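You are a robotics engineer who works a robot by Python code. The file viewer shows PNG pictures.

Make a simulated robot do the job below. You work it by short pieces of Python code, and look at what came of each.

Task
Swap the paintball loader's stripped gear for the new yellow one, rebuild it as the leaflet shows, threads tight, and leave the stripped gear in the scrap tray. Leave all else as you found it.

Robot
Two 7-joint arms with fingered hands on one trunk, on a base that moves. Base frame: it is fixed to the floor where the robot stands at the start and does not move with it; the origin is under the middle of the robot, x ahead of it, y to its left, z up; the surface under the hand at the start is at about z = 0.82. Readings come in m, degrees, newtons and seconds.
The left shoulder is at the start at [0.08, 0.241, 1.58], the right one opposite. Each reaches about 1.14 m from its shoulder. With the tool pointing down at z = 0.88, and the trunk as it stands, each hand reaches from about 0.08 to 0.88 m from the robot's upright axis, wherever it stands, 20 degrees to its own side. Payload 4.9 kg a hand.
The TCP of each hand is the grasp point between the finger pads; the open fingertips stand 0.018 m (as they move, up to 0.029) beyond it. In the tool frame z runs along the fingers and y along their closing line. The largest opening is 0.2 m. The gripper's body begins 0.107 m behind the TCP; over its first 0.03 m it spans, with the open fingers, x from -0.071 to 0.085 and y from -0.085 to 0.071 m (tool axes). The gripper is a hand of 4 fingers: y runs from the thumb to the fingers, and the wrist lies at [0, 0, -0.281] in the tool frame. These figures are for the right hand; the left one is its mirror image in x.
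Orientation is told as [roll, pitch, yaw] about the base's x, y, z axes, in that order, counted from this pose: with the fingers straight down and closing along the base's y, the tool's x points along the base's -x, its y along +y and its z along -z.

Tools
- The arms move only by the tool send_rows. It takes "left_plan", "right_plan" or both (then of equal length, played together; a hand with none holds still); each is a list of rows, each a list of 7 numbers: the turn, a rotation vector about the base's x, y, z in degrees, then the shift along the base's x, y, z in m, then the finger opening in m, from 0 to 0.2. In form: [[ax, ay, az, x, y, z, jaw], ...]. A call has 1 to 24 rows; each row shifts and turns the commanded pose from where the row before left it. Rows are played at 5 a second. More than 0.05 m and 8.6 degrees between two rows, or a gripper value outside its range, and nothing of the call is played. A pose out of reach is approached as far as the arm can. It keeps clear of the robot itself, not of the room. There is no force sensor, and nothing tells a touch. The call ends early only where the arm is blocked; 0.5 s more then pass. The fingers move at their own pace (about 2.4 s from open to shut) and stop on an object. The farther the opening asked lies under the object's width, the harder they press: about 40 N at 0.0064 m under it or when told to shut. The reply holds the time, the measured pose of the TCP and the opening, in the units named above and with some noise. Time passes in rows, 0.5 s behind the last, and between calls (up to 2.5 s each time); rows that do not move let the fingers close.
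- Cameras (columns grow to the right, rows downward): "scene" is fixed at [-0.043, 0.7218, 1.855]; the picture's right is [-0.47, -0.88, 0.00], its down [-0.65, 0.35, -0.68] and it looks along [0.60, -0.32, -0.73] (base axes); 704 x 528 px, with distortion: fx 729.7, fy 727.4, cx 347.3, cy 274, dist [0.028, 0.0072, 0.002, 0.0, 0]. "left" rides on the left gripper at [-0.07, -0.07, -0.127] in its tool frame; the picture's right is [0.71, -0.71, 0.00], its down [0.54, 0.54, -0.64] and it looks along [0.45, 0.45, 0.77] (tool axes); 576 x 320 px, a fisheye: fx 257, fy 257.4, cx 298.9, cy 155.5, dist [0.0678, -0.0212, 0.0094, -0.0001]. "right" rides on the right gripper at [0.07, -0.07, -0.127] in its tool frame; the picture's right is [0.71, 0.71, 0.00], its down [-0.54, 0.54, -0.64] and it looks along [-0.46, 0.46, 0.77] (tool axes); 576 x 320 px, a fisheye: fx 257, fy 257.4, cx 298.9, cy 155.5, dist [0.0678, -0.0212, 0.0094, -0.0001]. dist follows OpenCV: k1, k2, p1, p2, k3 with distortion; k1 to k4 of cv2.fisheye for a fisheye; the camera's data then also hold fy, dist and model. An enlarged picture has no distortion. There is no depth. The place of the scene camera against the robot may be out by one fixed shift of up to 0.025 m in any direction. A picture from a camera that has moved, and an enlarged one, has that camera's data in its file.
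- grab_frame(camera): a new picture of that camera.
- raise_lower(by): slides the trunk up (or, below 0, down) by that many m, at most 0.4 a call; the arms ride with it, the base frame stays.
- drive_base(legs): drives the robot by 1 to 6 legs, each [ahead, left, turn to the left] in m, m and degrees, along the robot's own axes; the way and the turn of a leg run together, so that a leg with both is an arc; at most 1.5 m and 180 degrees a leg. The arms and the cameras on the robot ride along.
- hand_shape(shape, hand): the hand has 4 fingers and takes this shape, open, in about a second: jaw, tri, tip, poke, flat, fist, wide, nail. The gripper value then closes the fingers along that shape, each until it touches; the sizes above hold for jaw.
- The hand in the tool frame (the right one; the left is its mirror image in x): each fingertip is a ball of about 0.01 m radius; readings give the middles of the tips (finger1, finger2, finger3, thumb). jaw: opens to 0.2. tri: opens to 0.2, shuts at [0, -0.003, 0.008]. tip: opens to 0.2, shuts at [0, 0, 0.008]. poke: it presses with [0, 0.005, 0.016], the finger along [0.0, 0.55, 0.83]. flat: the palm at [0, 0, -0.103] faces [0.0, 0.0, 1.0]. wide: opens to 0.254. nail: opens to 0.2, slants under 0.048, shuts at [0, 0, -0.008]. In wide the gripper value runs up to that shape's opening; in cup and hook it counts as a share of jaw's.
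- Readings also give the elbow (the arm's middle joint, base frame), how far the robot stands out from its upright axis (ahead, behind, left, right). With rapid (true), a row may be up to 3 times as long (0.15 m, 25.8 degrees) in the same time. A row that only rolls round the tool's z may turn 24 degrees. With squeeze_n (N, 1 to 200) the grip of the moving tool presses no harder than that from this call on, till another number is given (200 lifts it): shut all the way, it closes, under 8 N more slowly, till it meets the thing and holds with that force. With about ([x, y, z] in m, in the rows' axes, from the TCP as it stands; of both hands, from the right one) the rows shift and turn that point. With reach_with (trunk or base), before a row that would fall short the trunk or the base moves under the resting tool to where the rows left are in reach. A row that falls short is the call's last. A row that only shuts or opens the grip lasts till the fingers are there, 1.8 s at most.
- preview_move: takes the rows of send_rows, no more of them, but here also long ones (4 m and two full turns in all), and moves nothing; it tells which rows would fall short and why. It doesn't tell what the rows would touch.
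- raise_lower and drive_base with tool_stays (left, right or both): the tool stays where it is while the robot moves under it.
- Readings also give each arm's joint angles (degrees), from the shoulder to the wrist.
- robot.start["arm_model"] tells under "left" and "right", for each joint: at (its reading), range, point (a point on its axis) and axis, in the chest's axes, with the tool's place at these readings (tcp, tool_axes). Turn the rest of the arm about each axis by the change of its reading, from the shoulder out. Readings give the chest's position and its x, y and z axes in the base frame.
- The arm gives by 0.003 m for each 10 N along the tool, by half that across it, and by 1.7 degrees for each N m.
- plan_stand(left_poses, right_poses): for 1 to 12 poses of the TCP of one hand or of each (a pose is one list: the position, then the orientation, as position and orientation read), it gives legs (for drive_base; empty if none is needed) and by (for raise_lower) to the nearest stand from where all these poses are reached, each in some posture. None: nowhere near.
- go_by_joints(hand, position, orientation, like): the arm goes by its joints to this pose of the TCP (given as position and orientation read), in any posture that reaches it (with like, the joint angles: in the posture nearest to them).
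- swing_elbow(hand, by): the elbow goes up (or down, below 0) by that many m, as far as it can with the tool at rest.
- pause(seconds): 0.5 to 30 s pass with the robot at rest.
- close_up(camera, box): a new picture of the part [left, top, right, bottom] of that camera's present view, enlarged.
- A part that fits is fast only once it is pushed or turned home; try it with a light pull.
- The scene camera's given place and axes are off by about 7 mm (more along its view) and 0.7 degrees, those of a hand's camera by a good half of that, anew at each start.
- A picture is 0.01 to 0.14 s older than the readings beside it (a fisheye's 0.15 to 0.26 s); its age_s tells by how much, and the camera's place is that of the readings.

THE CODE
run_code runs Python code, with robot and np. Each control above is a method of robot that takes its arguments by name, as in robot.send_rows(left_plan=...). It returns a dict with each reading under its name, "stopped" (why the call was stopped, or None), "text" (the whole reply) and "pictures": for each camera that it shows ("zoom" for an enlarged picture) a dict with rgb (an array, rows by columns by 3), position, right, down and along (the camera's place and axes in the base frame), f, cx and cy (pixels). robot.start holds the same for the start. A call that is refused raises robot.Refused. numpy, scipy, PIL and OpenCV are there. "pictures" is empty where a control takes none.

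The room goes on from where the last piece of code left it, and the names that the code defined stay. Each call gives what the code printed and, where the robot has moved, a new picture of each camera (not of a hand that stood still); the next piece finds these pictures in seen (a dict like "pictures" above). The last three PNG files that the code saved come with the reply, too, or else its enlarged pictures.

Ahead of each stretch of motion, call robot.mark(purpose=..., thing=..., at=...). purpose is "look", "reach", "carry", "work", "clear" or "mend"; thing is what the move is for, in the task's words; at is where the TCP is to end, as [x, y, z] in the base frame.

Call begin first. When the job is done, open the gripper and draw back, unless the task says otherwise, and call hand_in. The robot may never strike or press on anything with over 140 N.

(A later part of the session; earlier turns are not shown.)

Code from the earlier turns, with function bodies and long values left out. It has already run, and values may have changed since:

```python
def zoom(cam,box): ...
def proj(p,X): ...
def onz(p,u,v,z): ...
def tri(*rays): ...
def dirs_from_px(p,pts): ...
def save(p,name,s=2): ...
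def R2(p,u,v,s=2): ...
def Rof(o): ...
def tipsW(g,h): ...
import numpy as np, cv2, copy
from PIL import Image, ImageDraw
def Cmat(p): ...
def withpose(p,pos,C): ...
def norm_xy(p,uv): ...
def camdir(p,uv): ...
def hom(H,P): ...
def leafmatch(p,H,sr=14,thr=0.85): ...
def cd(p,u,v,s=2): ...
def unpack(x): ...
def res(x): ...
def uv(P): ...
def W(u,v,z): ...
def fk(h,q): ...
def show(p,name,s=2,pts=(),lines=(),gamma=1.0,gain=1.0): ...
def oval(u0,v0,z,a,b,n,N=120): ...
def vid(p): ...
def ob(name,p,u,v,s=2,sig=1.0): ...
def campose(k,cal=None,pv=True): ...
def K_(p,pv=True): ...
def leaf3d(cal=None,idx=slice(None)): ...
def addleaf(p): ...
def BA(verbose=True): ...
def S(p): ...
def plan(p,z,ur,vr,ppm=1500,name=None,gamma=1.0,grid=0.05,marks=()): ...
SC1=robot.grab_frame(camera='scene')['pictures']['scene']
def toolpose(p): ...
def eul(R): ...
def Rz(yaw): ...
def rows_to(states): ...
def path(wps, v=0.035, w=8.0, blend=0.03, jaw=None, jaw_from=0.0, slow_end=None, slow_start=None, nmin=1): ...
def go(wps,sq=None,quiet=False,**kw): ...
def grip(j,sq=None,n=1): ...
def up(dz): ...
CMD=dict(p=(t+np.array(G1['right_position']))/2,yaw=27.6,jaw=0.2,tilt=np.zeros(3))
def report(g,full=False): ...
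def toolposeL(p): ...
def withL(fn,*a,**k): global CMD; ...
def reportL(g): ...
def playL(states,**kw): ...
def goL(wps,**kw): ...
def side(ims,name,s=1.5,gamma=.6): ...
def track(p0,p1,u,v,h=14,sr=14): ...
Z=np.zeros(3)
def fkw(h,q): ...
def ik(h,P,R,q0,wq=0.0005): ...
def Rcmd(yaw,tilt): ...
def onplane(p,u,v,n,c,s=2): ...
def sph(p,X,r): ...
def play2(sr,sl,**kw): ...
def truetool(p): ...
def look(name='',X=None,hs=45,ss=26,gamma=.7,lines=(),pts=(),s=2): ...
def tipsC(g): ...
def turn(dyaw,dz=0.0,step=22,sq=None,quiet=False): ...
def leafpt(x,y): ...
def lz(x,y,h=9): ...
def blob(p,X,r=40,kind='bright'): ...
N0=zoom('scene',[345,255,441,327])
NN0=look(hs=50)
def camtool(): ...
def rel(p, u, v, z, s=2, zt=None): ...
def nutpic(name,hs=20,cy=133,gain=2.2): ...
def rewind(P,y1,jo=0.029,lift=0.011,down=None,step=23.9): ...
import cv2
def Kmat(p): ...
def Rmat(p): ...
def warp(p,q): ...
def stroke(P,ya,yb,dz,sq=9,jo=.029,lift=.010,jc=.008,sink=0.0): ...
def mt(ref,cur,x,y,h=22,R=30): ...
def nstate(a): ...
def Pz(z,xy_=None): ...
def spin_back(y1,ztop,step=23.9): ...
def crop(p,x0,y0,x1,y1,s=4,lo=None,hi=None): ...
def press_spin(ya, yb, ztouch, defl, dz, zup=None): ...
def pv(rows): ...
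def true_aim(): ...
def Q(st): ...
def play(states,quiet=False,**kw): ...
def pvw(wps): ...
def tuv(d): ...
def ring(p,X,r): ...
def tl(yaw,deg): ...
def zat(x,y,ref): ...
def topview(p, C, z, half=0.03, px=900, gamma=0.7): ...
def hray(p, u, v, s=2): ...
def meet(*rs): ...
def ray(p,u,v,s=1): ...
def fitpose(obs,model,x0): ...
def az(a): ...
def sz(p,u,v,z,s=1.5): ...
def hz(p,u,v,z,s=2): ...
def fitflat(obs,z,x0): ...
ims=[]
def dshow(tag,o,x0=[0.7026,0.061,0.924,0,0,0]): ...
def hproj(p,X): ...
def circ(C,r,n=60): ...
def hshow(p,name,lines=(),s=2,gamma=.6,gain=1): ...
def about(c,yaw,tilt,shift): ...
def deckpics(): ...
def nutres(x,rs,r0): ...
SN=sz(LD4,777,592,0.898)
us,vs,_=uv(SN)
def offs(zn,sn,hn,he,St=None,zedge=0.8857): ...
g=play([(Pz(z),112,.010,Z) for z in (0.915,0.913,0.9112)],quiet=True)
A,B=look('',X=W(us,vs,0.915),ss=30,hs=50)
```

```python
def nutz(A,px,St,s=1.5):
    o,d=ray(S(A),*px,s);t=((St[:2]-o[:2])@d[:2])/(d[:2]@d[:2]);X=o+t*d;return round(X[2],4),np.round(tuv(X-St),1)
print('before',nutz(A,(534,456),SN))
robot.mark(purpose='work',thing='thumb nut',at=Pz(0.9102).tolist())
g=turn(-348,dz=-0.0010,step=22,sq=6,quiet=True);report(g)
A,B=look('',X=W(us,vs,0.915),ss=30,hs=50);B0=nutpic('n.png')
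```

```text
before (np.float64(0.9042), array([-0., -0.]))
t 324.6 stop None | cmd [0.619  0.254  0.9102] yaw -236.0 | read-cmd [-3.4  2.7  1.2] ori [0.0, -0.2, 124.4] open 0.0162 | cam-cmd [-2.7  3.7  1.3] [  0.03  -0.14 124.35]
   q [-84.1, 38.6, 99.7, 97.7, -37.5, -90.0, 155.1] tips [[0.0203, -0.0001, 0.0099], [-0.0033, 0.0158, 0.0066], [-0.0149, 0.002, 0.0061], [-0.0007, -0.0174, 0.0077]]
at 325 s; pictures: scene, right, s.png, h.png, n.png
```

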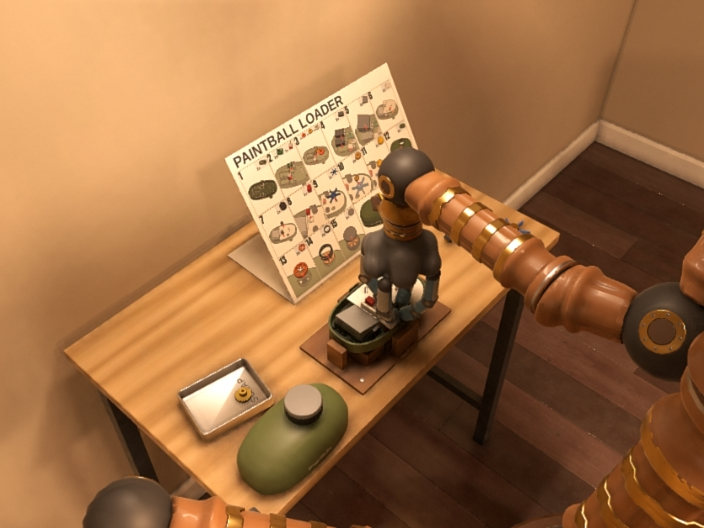

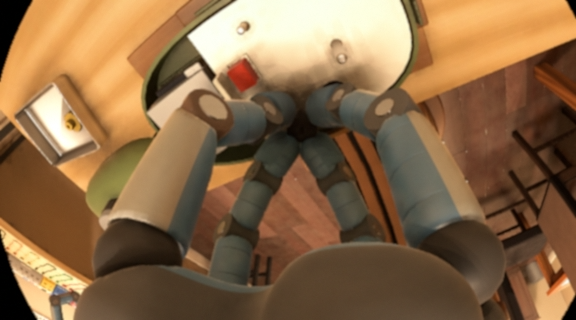

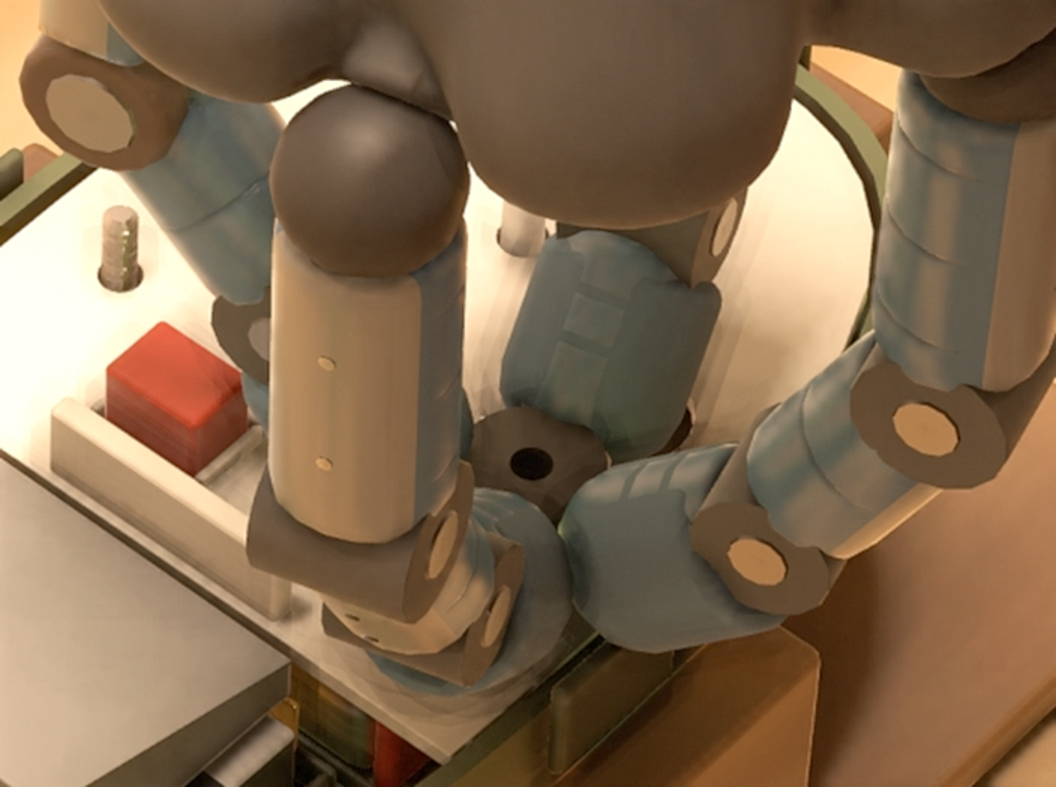

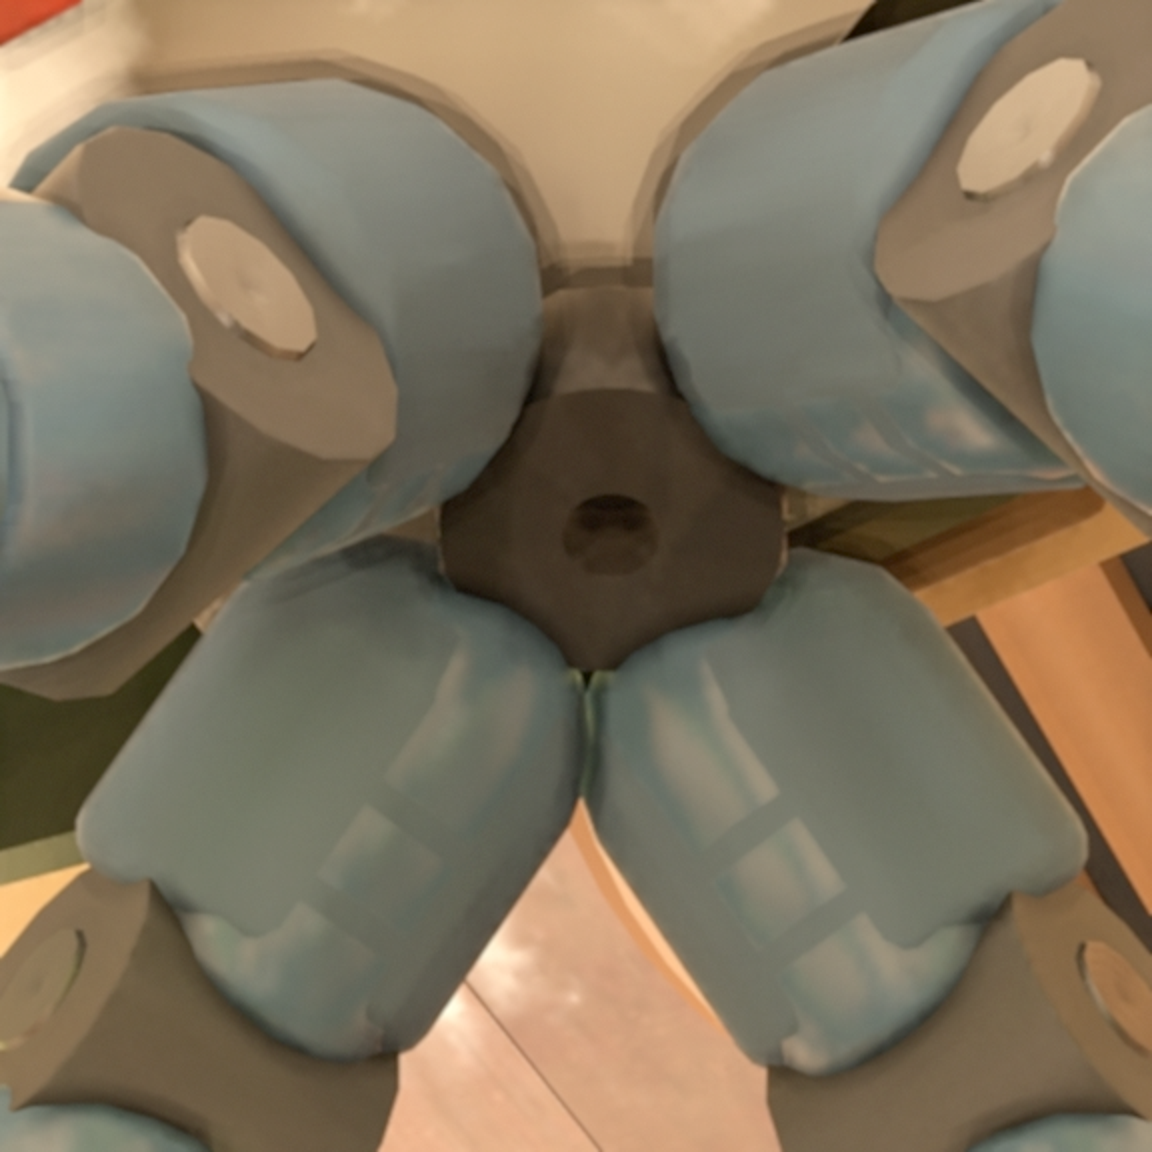

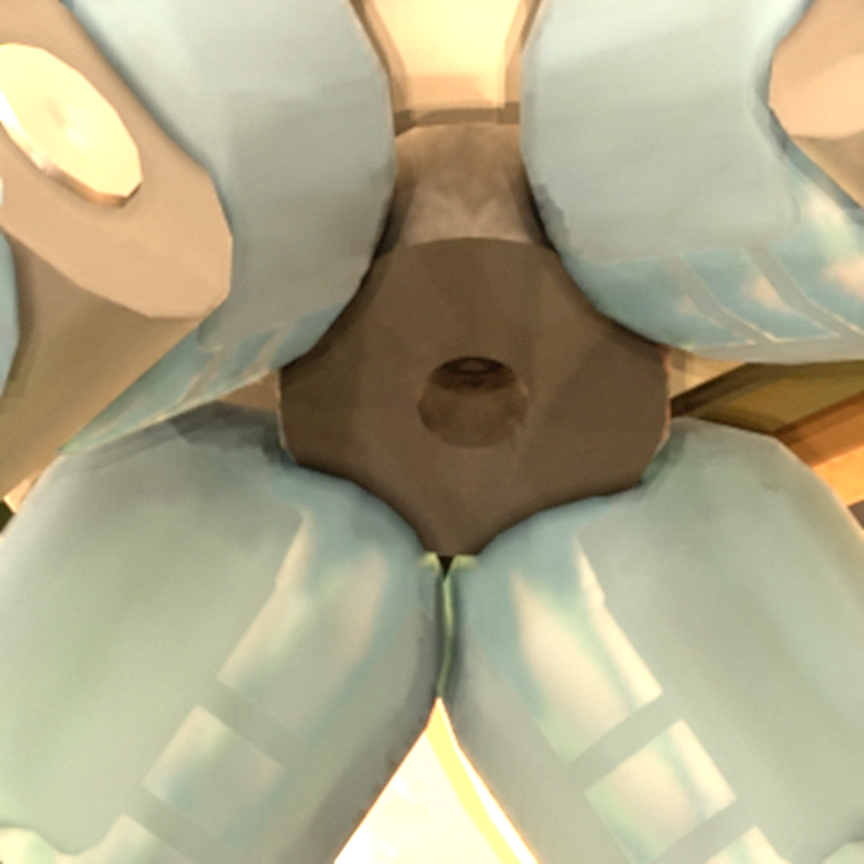

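```python
ts=[toolpose(robot.grab_frame(camera='right')['pictures']['right'])[0] for i in range(6)]
print(np.round((np.mean(ts,0)-CMD['p'])*1000,1))
print('nut',nutz(A,(531,464),SN))
print(true_aim(),CMD['p'])
A,B=look('',X=W(us,vs,0.915),ss=30,hs=50)
```

```text
[-2.7  3.7  1.3]
nut (np.float64(0.9025), array([0.2, 0.2]))
(array([0.619 , 0.254 , 0.9106]), array([[0.6189, 0.2533, 0.9031],
       [0.6191, 0.2547, 0.9031],
       [0.6189, 0.2547, 0.9181],
       [0.6191, 0.2533, 0.9181]])) [0.619  0.254  0.9102]
at 325 s; pictures: scene, s.png, h.png
```

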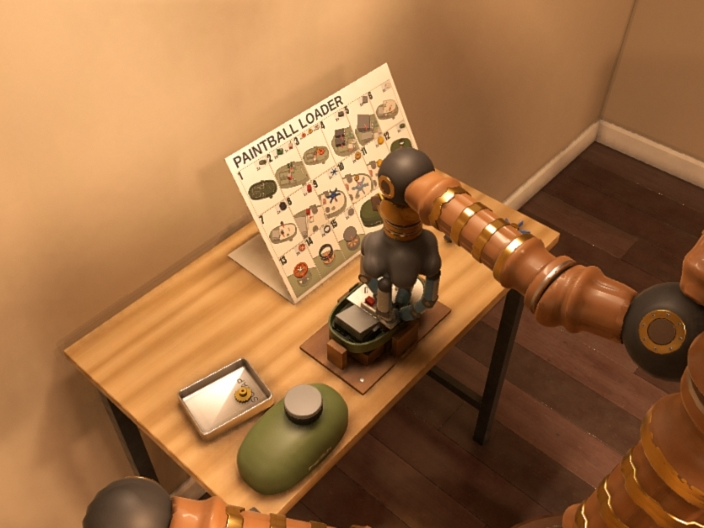

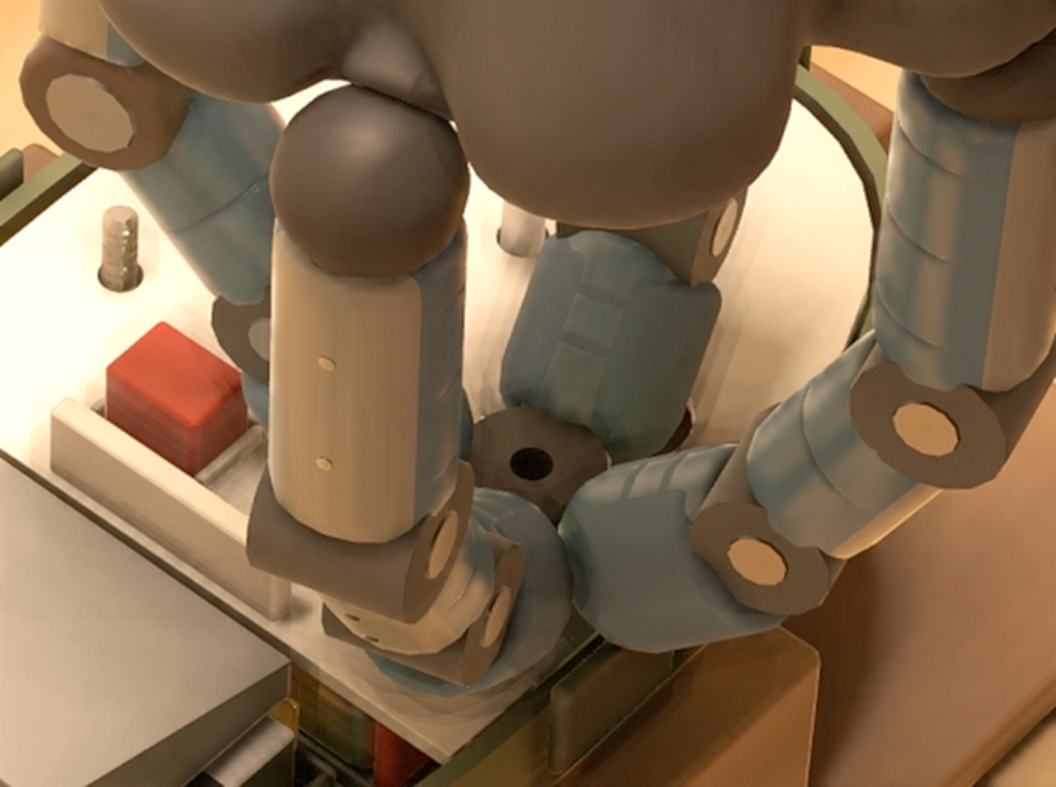

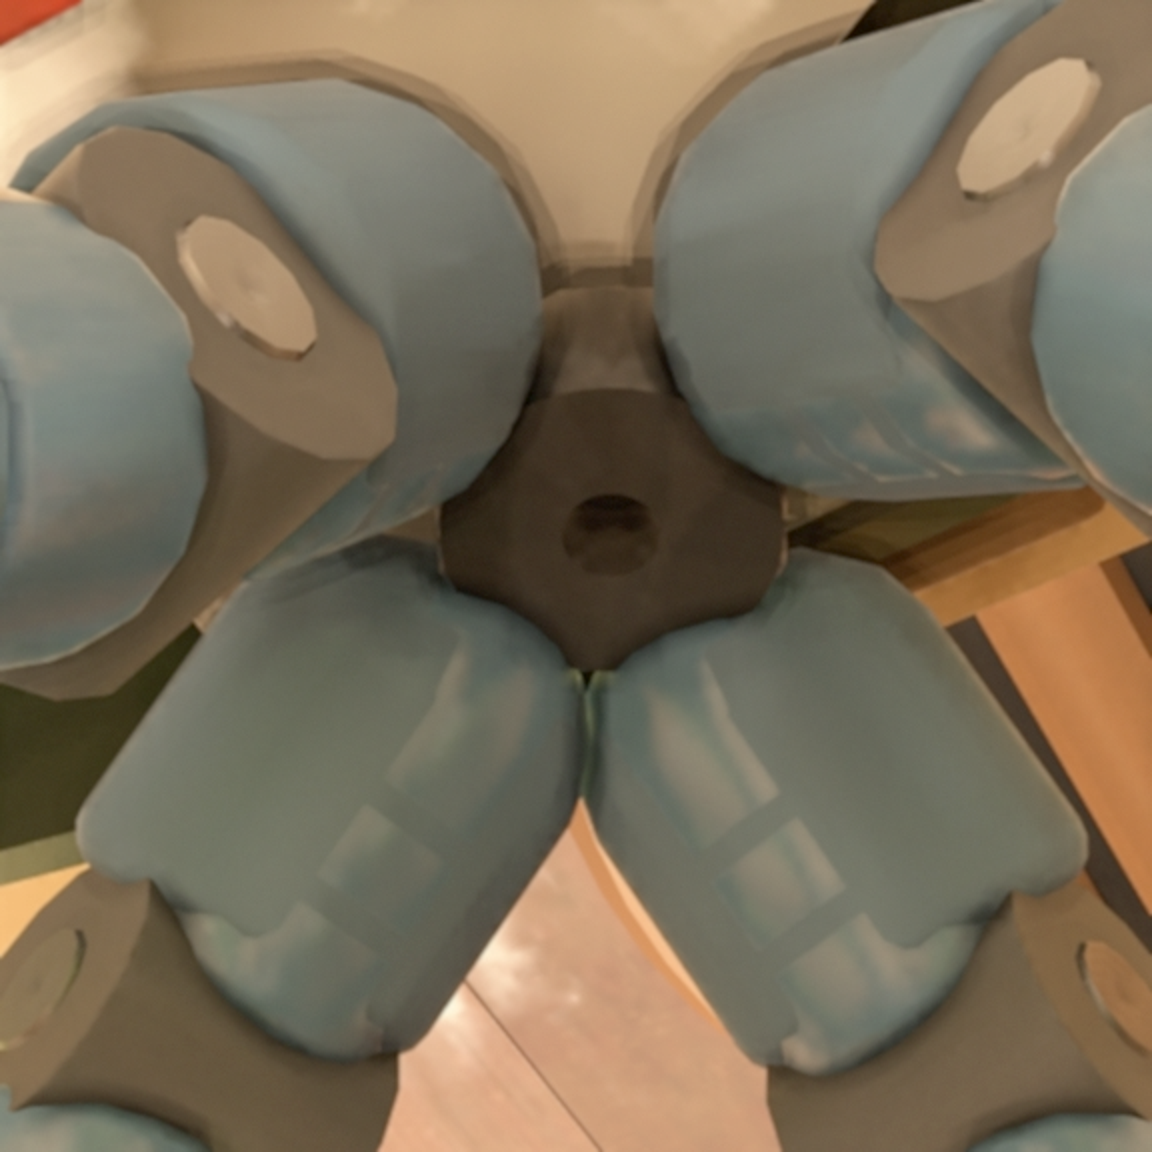

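```python
robot.mark(purpose='work',thing='thumb nut',at=[0.6203,0.2528,0.918])
y0=CMD['yaw'];p0=CMD['p'].copy();xy=np.array([0.6203,0.2528])
g=play([(p0,y0,.029,Z),(Pz(0.918),y0,.029,Z),(Pz(0.931),y0+4,.029,Z)],quiet=True,squeeze_n=6)
g=press_spin(112,-236,0.9240,0.005,-0.0008)
A,B=look('',X=W(us,vs,0.915),ss=30,hs=50);B0=nutpic('n.png',hs=20,cy=120)
```

```text
t 333.9 stop None | cmd [0.6203 0.2528 0.9182] yaw -236.0 | read-cmd [-2.4  0.4  6. ] ori [0.2, -0.3, 124.8] open 0.0054 | cam-cmd [-0.9  1.4  5.3] [  0.13  -0.33 124.8 ]
   q [-84.3, 35.1, 95.9, 98.9, -34.6, -94.1, 157.3] tips [[0.0139, 0.0008, 0.0089], [0.0011, 0.0101, 0.0062], [-0.0134, 0.0011, 0.0094], [-0.0005, -0.0122, 0.0085]]
at 334 s; pictures: scene, right, s.png, h.png, n.png
```

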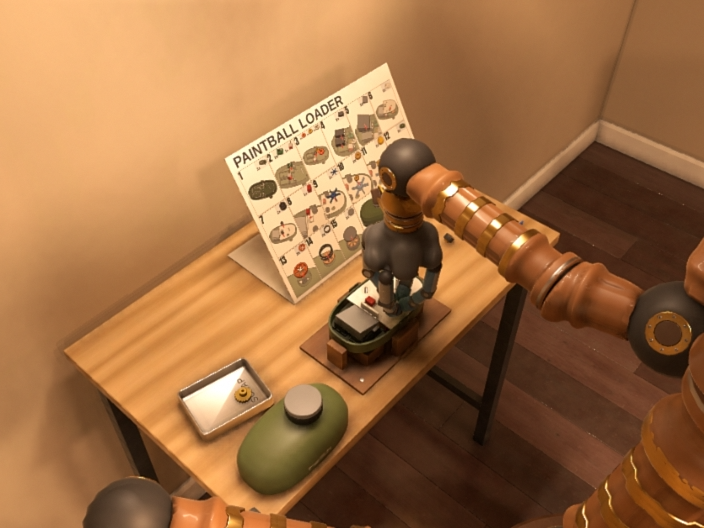

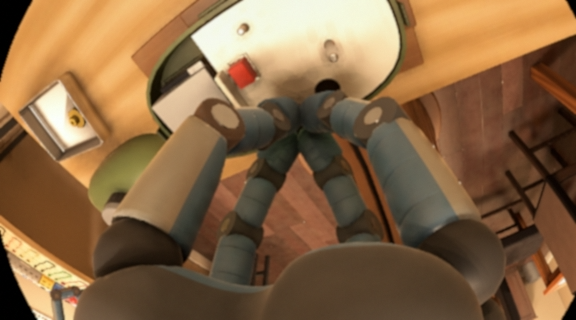

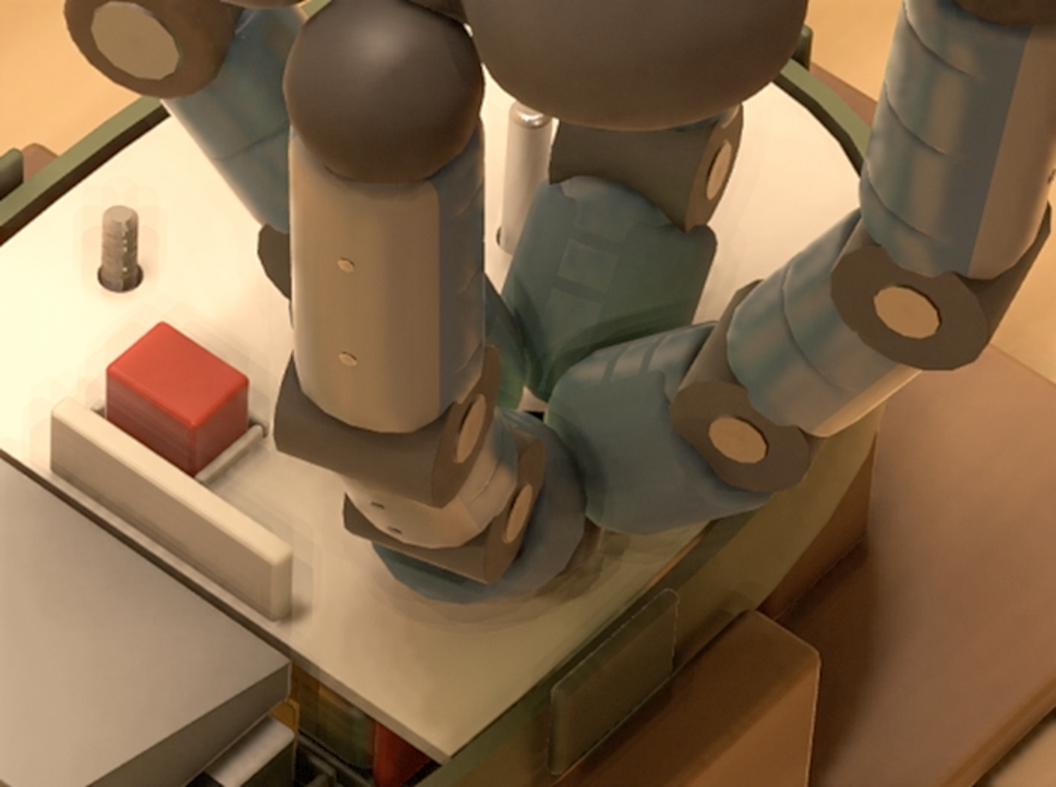

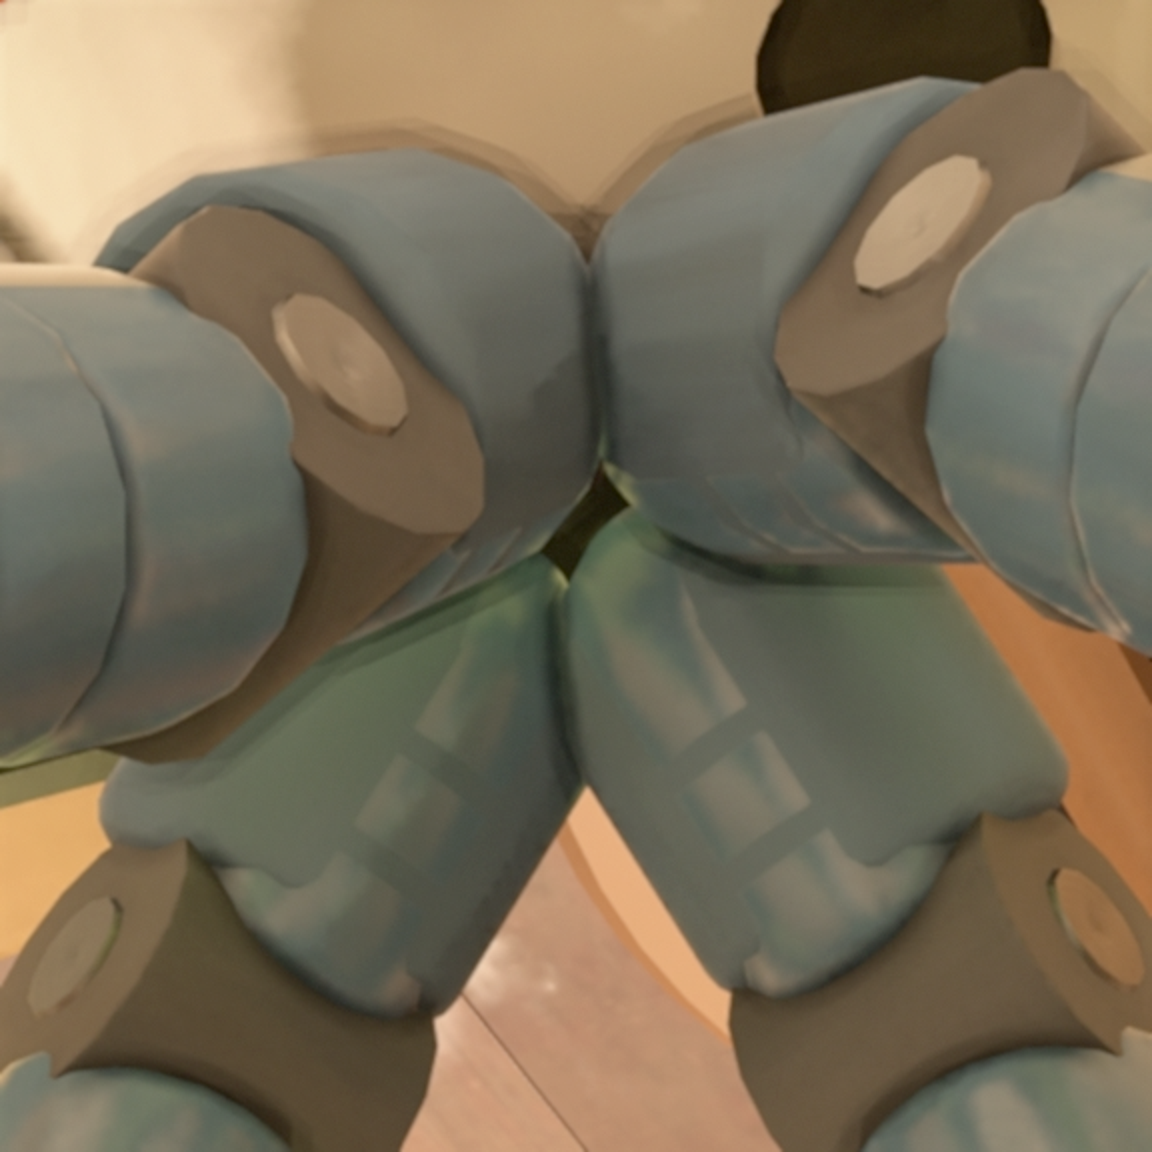

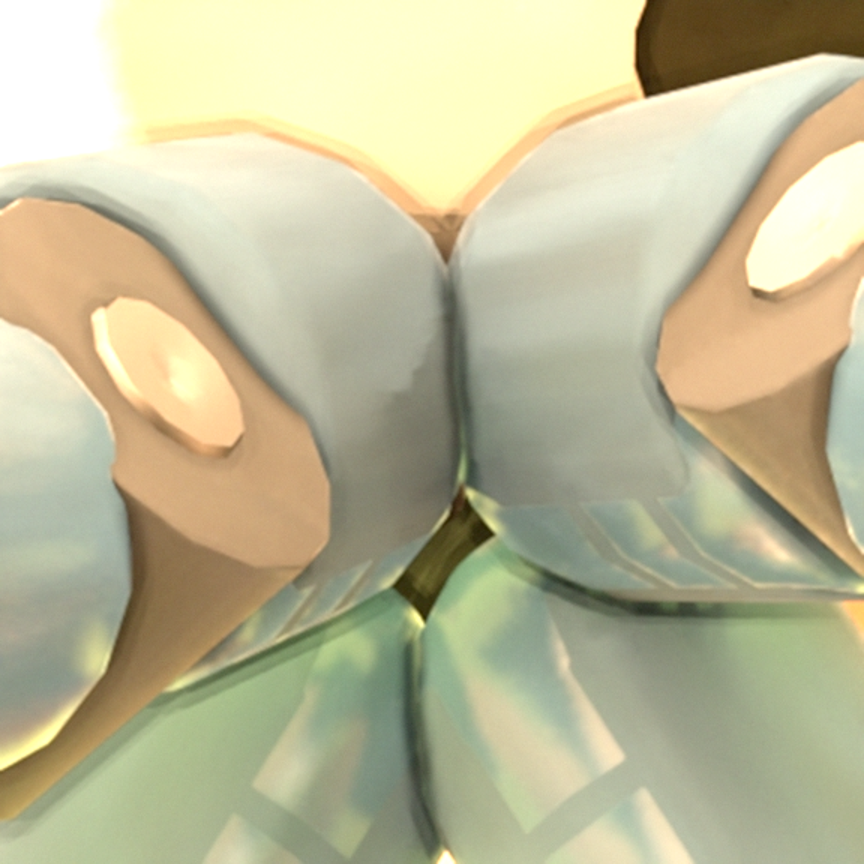

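```python
def half_back(zup,y1=22,jo=.03):
    y0=CMD['yaw'];n=int(np.ceil(abs(y1-y0)/23.9))
    st=[(Pz(zup),y0,CMD['jaw'],Z)]+[(Pz(zup),y0+(y1-y0)*k/n,jo,Z) for k in range(1,n+1)]
    g=play(st,quiet=True);assert not g['stopped'];report(g)
def nutlook(St,name=''):
    c=proj(S(SC1),np.array([St[0],St[1],0.900]))[0];A=zoom('scene',[int(c[0]-20),int(c[1]-15),int(c[0]+20),int(c[1]+15)]);show(S(A),'s%s.png'%name,s=1.5,gamma=.55)
    B=zoom('right',[299-17,114-17,299+17,114+17]);show(K_(B),'h%s.png'%name,s=1.5,gamma=.7,gain=1.8);return A,B
half_back(0.929)
A,B=nutlook(SN)
```

```text
t 336.9 stop None | cmd [0.6203 0.2528 0.929 ] yaw 22.0 | read-cmd [-0.3  0.6  1.6] ori [-0.4, 0.2, 22.6] open 0.0299 | cam-cmd [0.5 0.8 1.8] [-0.43  0.06 22.72]
   q [-57.7, 8.2, 43.1, 99.5, -6.1, -105.5, -71.7] tips [[0.0238, 0.0004, 0.0083], [0.0002, 0.0242, 0.0084], [-0.0244, 0.0002, 0.0078], [-0.0004, -0.025, 0.0081]]
at 337 s; pictures: scene, right, s.png, h.png
```

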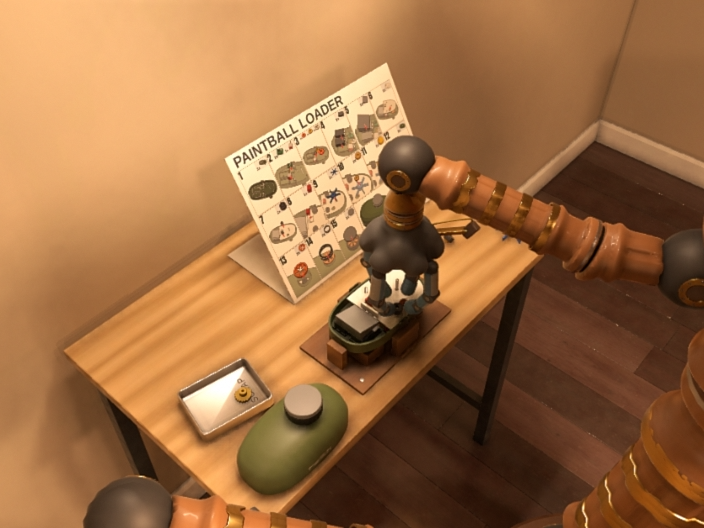

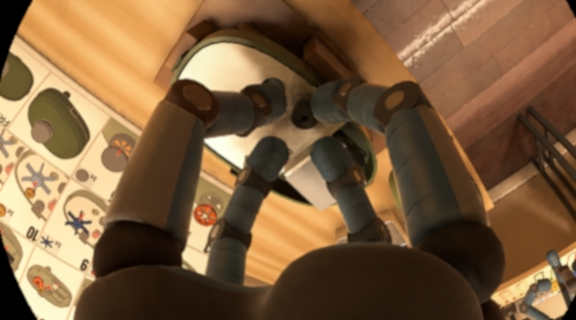

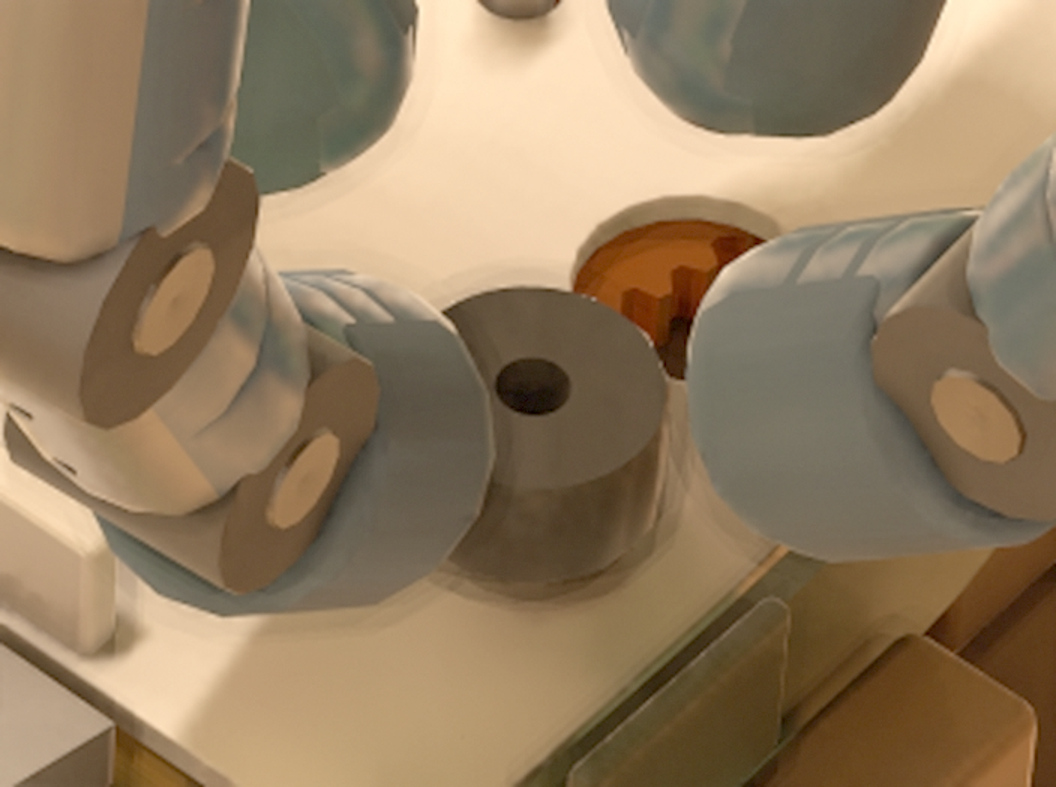

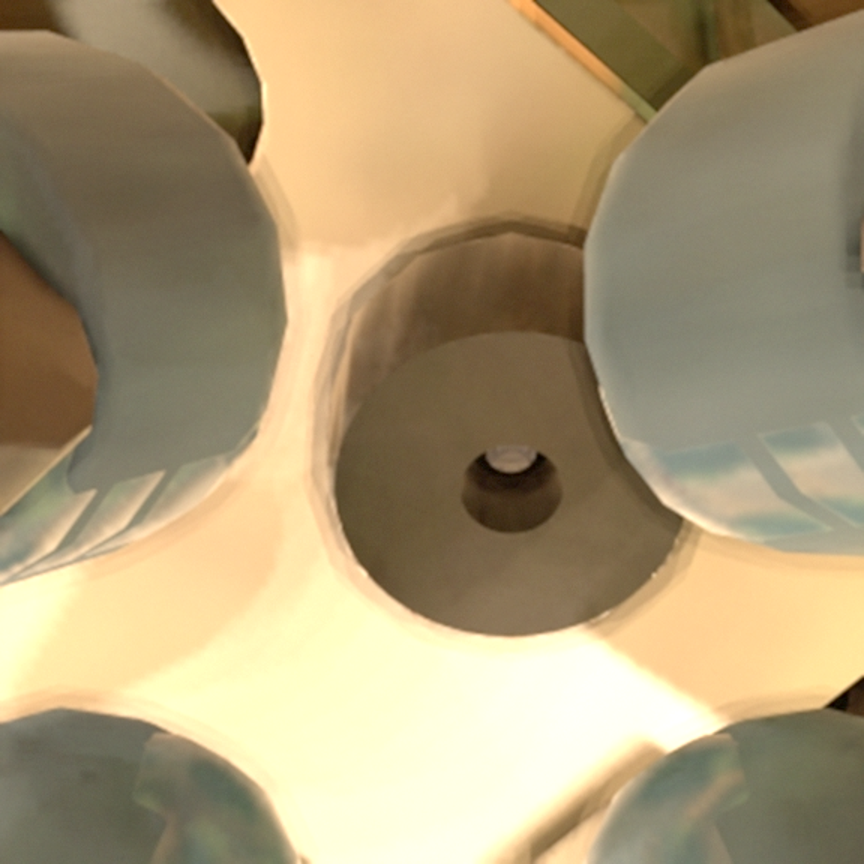

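```python
X,e=meet(ray(S(A),533,386,1.5),hray(B,512,488,1.5));print(X,uv(X),e)
print('rel',rel(B,512,488,0.902,s=1.5)*1000,'scene',sz(A,533,386,0.902))
def depth(B,hole,stud,zt=0.902,s=1.5):
    H_=hz(B,*hole,zt,s);o,d=hray(B,*stud,s);t=((H_[:2]-o[:2])@d[:2])/(d[:2]@d[:2]);return (zt-(o+t*d)[2])*1000
print('stud depth',depth(B,(512,488),(511,452)))
for n in ['N0','NN0','F0','N1','NN1']:
    p=globals()[n];print(n,p['rgb'].shape,np.round(p['position'],3),round(p['f']))
ims=[cv2.resize((np.clip(globals()[n]['rgb']/255.*1.8,0,1)**.7*255).astype(np.uint8),(576,576)) for n in ['N0','NN0','F0','NN1']]
Image.fromarray(np.vstack([np.hstack(ims[:2]),np.hstack(ims[2:])])).save('refs.png')
NA1,NH1=A,B
```

```text
[0.6174 0.2545 0.9027] [0.6671 0.0315 0.9027] 0.5919884310620305
rel [-3.2749  1.7105 -0.    ] scene [0.6186 0.2543 0.902 ]
stud depth 3.841104874343526
N0 (525, 704, 3) [-0.043  0.722  1.855] 5300
Traceback (most recent call last):
  File "code210", line 7, in <module>
    p=globals()[n];print(n,p['rgb'].shape,np.round(p['position'],3),round(p['f']))
                           ~^^^^^^^
TypeError: tuple indices must be integers or slices, not str
at 337 s; pictures: none, as the robot has not moved
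```

```python
NA1,NH1=A,B
ims=[];names=[]
for n in ['N0','NN0','F0','NN1','NN2','N1','N2','F3','LD1','LD2','V6','I1','I2']:
    p=globals().get(n)
    if p is None: continue
    ps=[p] if isinstance(p,dict) else [q for q in p if isinstance(q,dict)] if isinstance(p,(tuple,list)) else []
    for q in ps:
        if 'rgb' not in q: continue
        names.append((n,q['rgb'].shape,round(q['f'])));im=cv2.resize((np.clip(q['rgb']/255.*1.5,0,1)**.7*255).astype(np.uint8),(380,380));cv2.putText(im,n,(5,25),0,.8,(0,0,255),2);ims.append(im)
print(names)
while len(ims)%4: ims.append(np.zeros((380,380,3),np.uint8))
Image.fromarray(np.vstack([np.hstack(ims[i:i+4]) for i in range(0,len(ims),4)])).save('refs.png')
```

```text
[('N0', (525, 704, 3), 5300), ('NN0', (525, 704, 3), 7346), ('NN0', (576, 576, 3), 1435), ('F0', (525, 704, 3), 7950), ('NN1', (525, 704, 3), 7335), ('NN1', (576, 576, 3), 1435), ('NN2', (525, 704, 3), 7335), ('NN2', (576, 576, 3), 1435), ('N1', (576, 576, 3), 2149), ('N2', (576, 576, 3), 2149), ('F3', (525, 704, 3), 7950), ('LD1', (525, 704, 3), 7950), ('LD2', (525, 704, 3), 7083), ('V6', (576, 576, 3), 672), ('I1', (525, 704, 3), 6369), ('I2', (525, 704, 3), 5098)]
at 337 s; pictures: refs.png
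```

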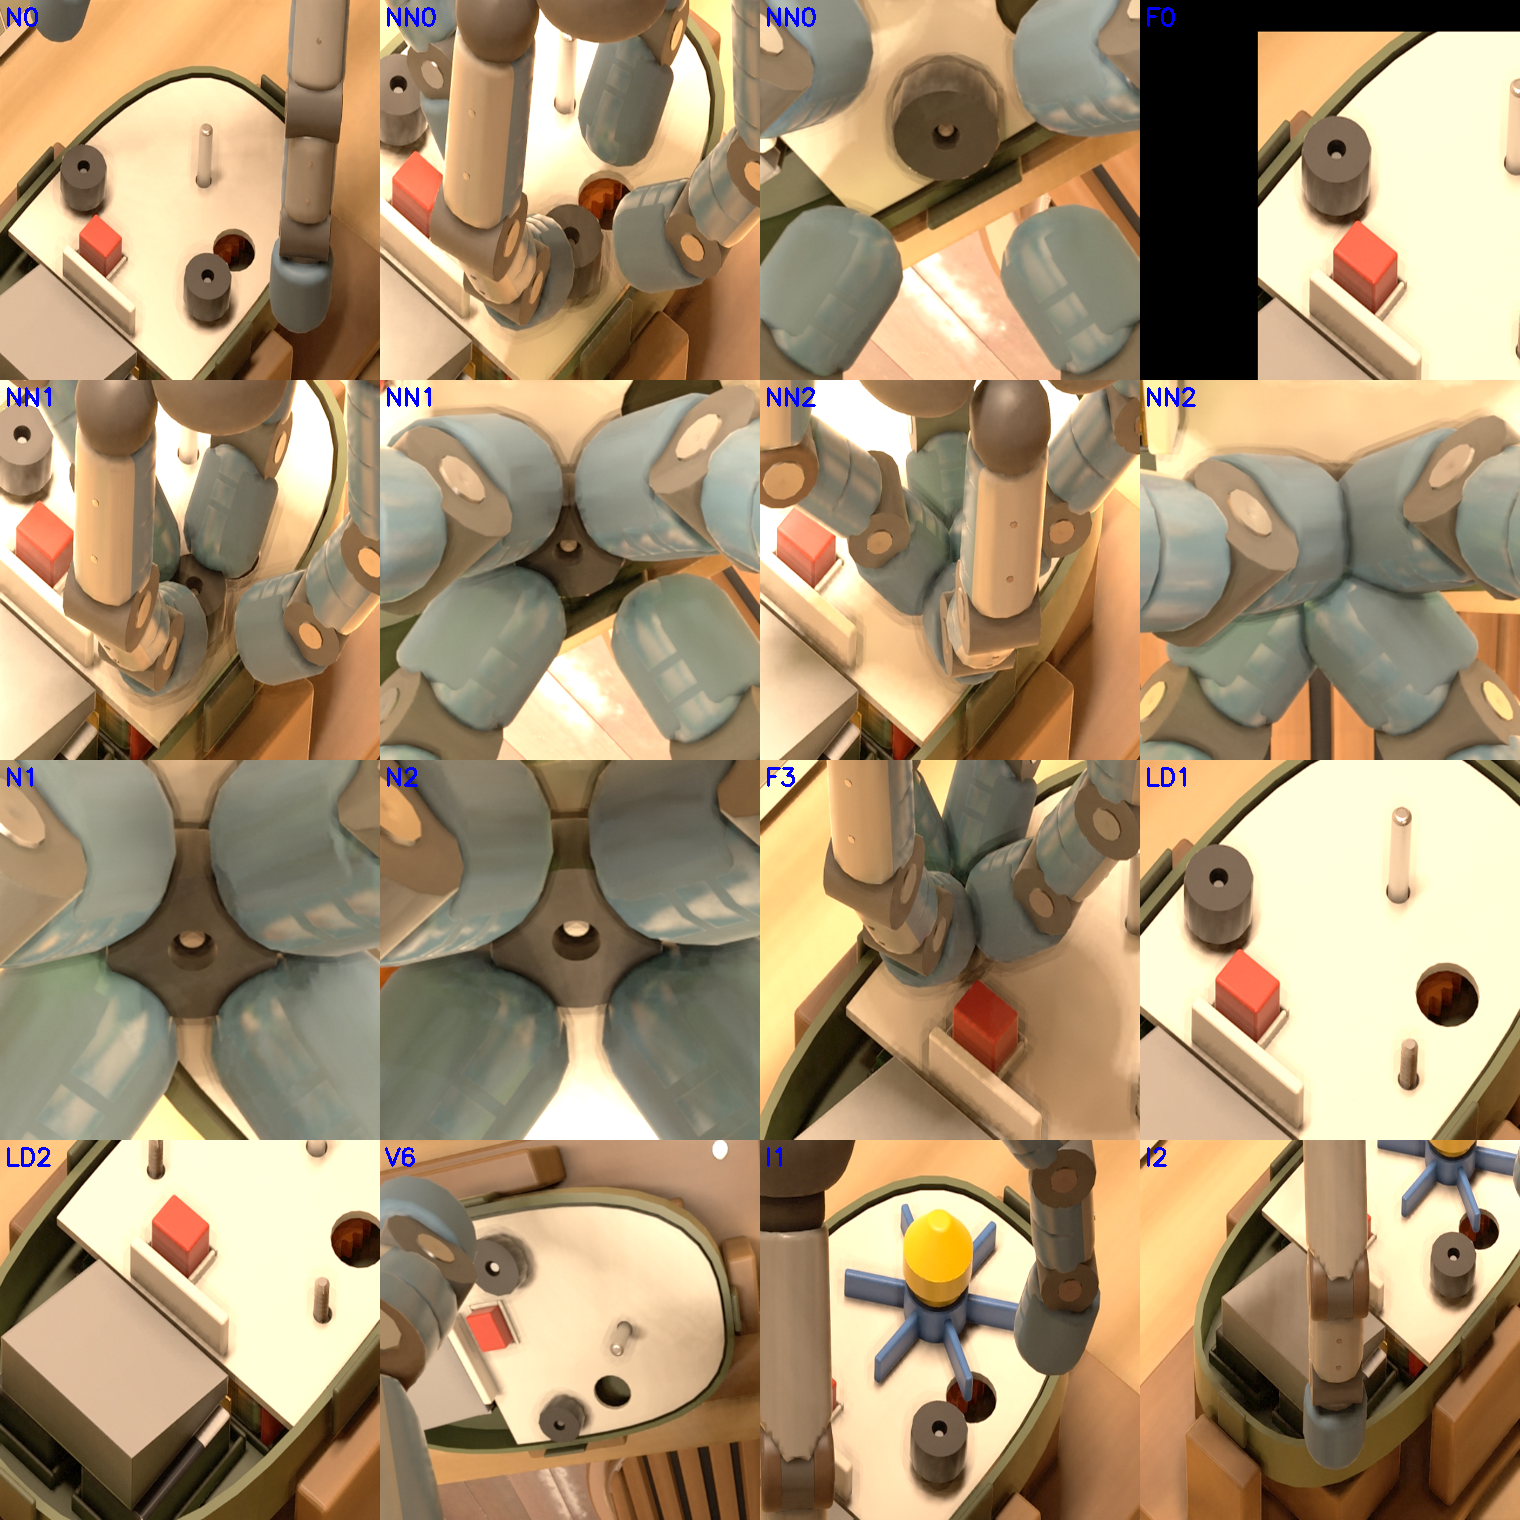

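```python
ref=NN0[1]
def cut(p,c,h,s,gain=1.8):
    a=p['rgb'][int(c[1]-h):int(c[1]+h),int(c[0]-h):int(c[0]+h)];return cv2.resize((np.clip(a/255.*gain,0,1)**.7*255).astype(np.uint8),(s,s),interpolation=cv2.INTER_CUBIC)
k=NH1['f']/ref['f'];print(k,ref['position'],NH1['position'])
Image.fromarray(np.hstack([cut(ref,(283,200),50,700),cut(NH1,(341,325),50*k,700)])).save('cmp.png')
w=warp(S(N0),S(NA1));show(w,'n0w.png',s=1.5,gamma=.55)
```

```text
1.4973519163763065 [0.7137 0.2289 1.0533] [0.583  0.1629 1.0584]
at 337 s; pictures: cmp.png, n0w.png
```

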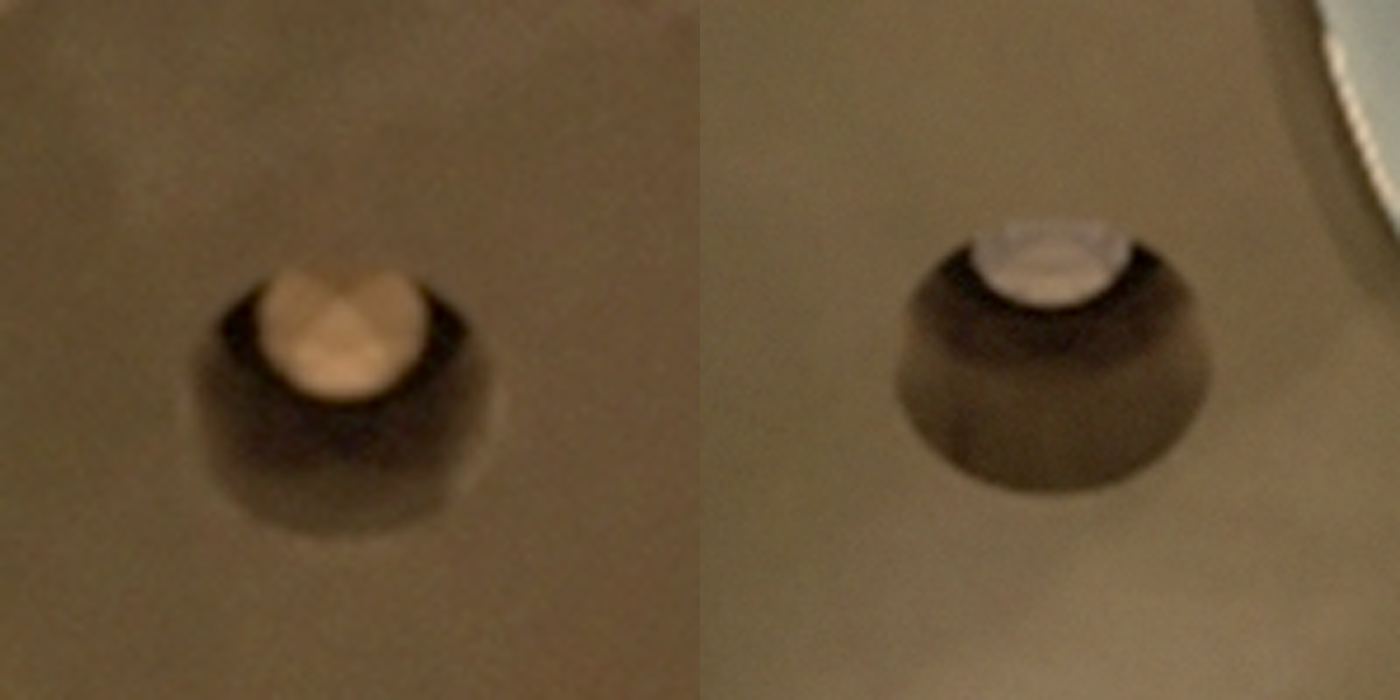

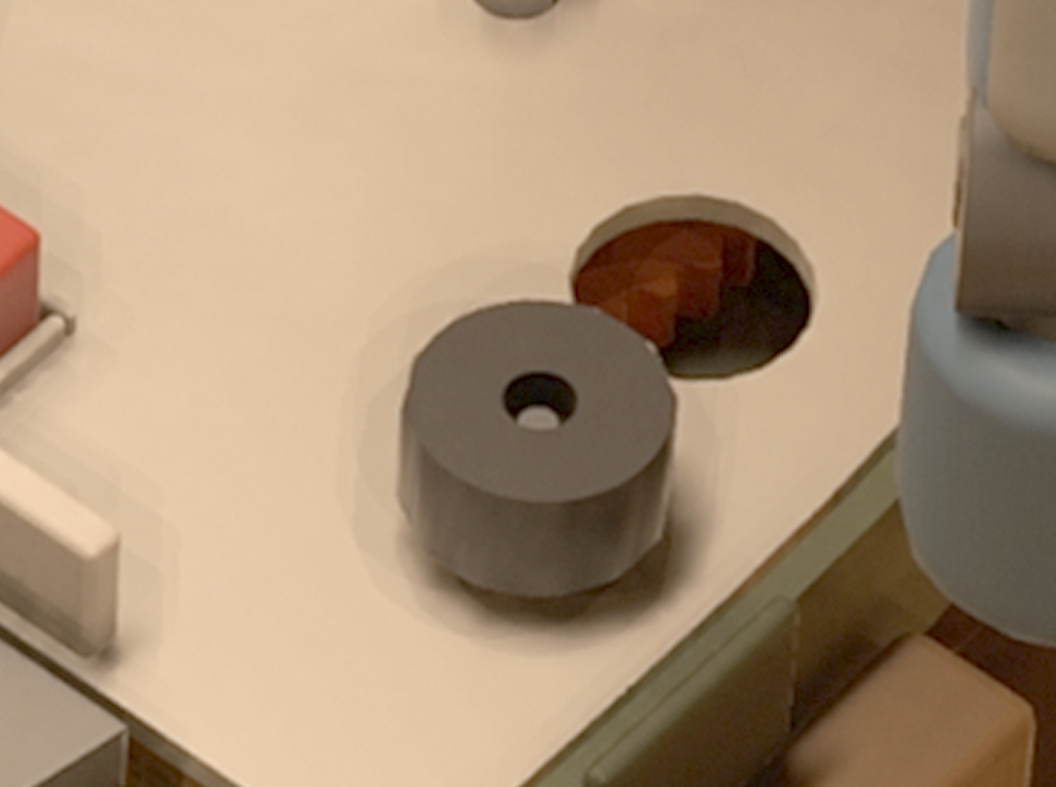

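```python
xy=np.array([0.6188,0.2536])
robot.mark(purpose='work',thing='thumb nut',at=Pz(0.917).tolist())
g=press_spin(112,-236,0.9236,0.005,-0.0008)
g=press_spin(112,-236,0.9228,0.0055,-0.0008)
half_back(0.928)
A,B=nutlook(SN)
```

```text
t 342.2 stop None | cmd [0.6188 0.2536 0.9178] yaw -236.0 | read-cmd [-1.7  0.3  4.1] ori [0.0, -0.1, 124.9] open 0.0042 | cam-cmd [-0.5  0.6  3.6] [ -0.    -0.07 124.83]
   q [-85.1, 32.4, 94.0, 98.8, -32.2, -95.3, 159.9] tips [[0.0144, -0.0002, 0.0089], [0.0006, 0.0099, 0.0076], [-0.0134, 0.0005, 0.0089], [0.0005, -0.0115, 0.008]]
t 350.1 stop None | cmd [0.6188 0.2536 0.9165] yaw -236.0 | read-cmd [-1.5  1.8  4. ] ori [0.1, -0.1, 124.9] open 0.0032 | cam-cmd [-1.5  0.9  6.2] [  0.12  -0.1  124.95]
   q [-85.4, 25.8, 88.1, 98.6, -25.8, -98.6, 166.2] tips [[0.0135, -0.0002, 0.0089], [0.0014, 0.0143, 0.0089], [-0.0124, 0.0027, 0.0076], [0.0005, -0.0115, 0.008]]
t 353.2 stop None | cmd [0.6188 0.2536 0.928 ] yaw 22.0 | read-cmd [-0.1  0.5  0.4] ori [0.0, 0.1, 22.5] open 0.0304 | cam-cmd [1.  0.7 0.3] [-0.04  0.1  22.47]
   q [-54.3, 7.5, 38.9, 99.6, -4.9, -105.3, -70.5] tips [[0.025, 0.0, 0.0081], [-0.0006, 0.0247, 0.008], [-0.0246, 0.0003, 0.0079], [-0.0001, -0.0243, 0.0075]]
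at 353 s; pictures: scene, s.png, h.png
```

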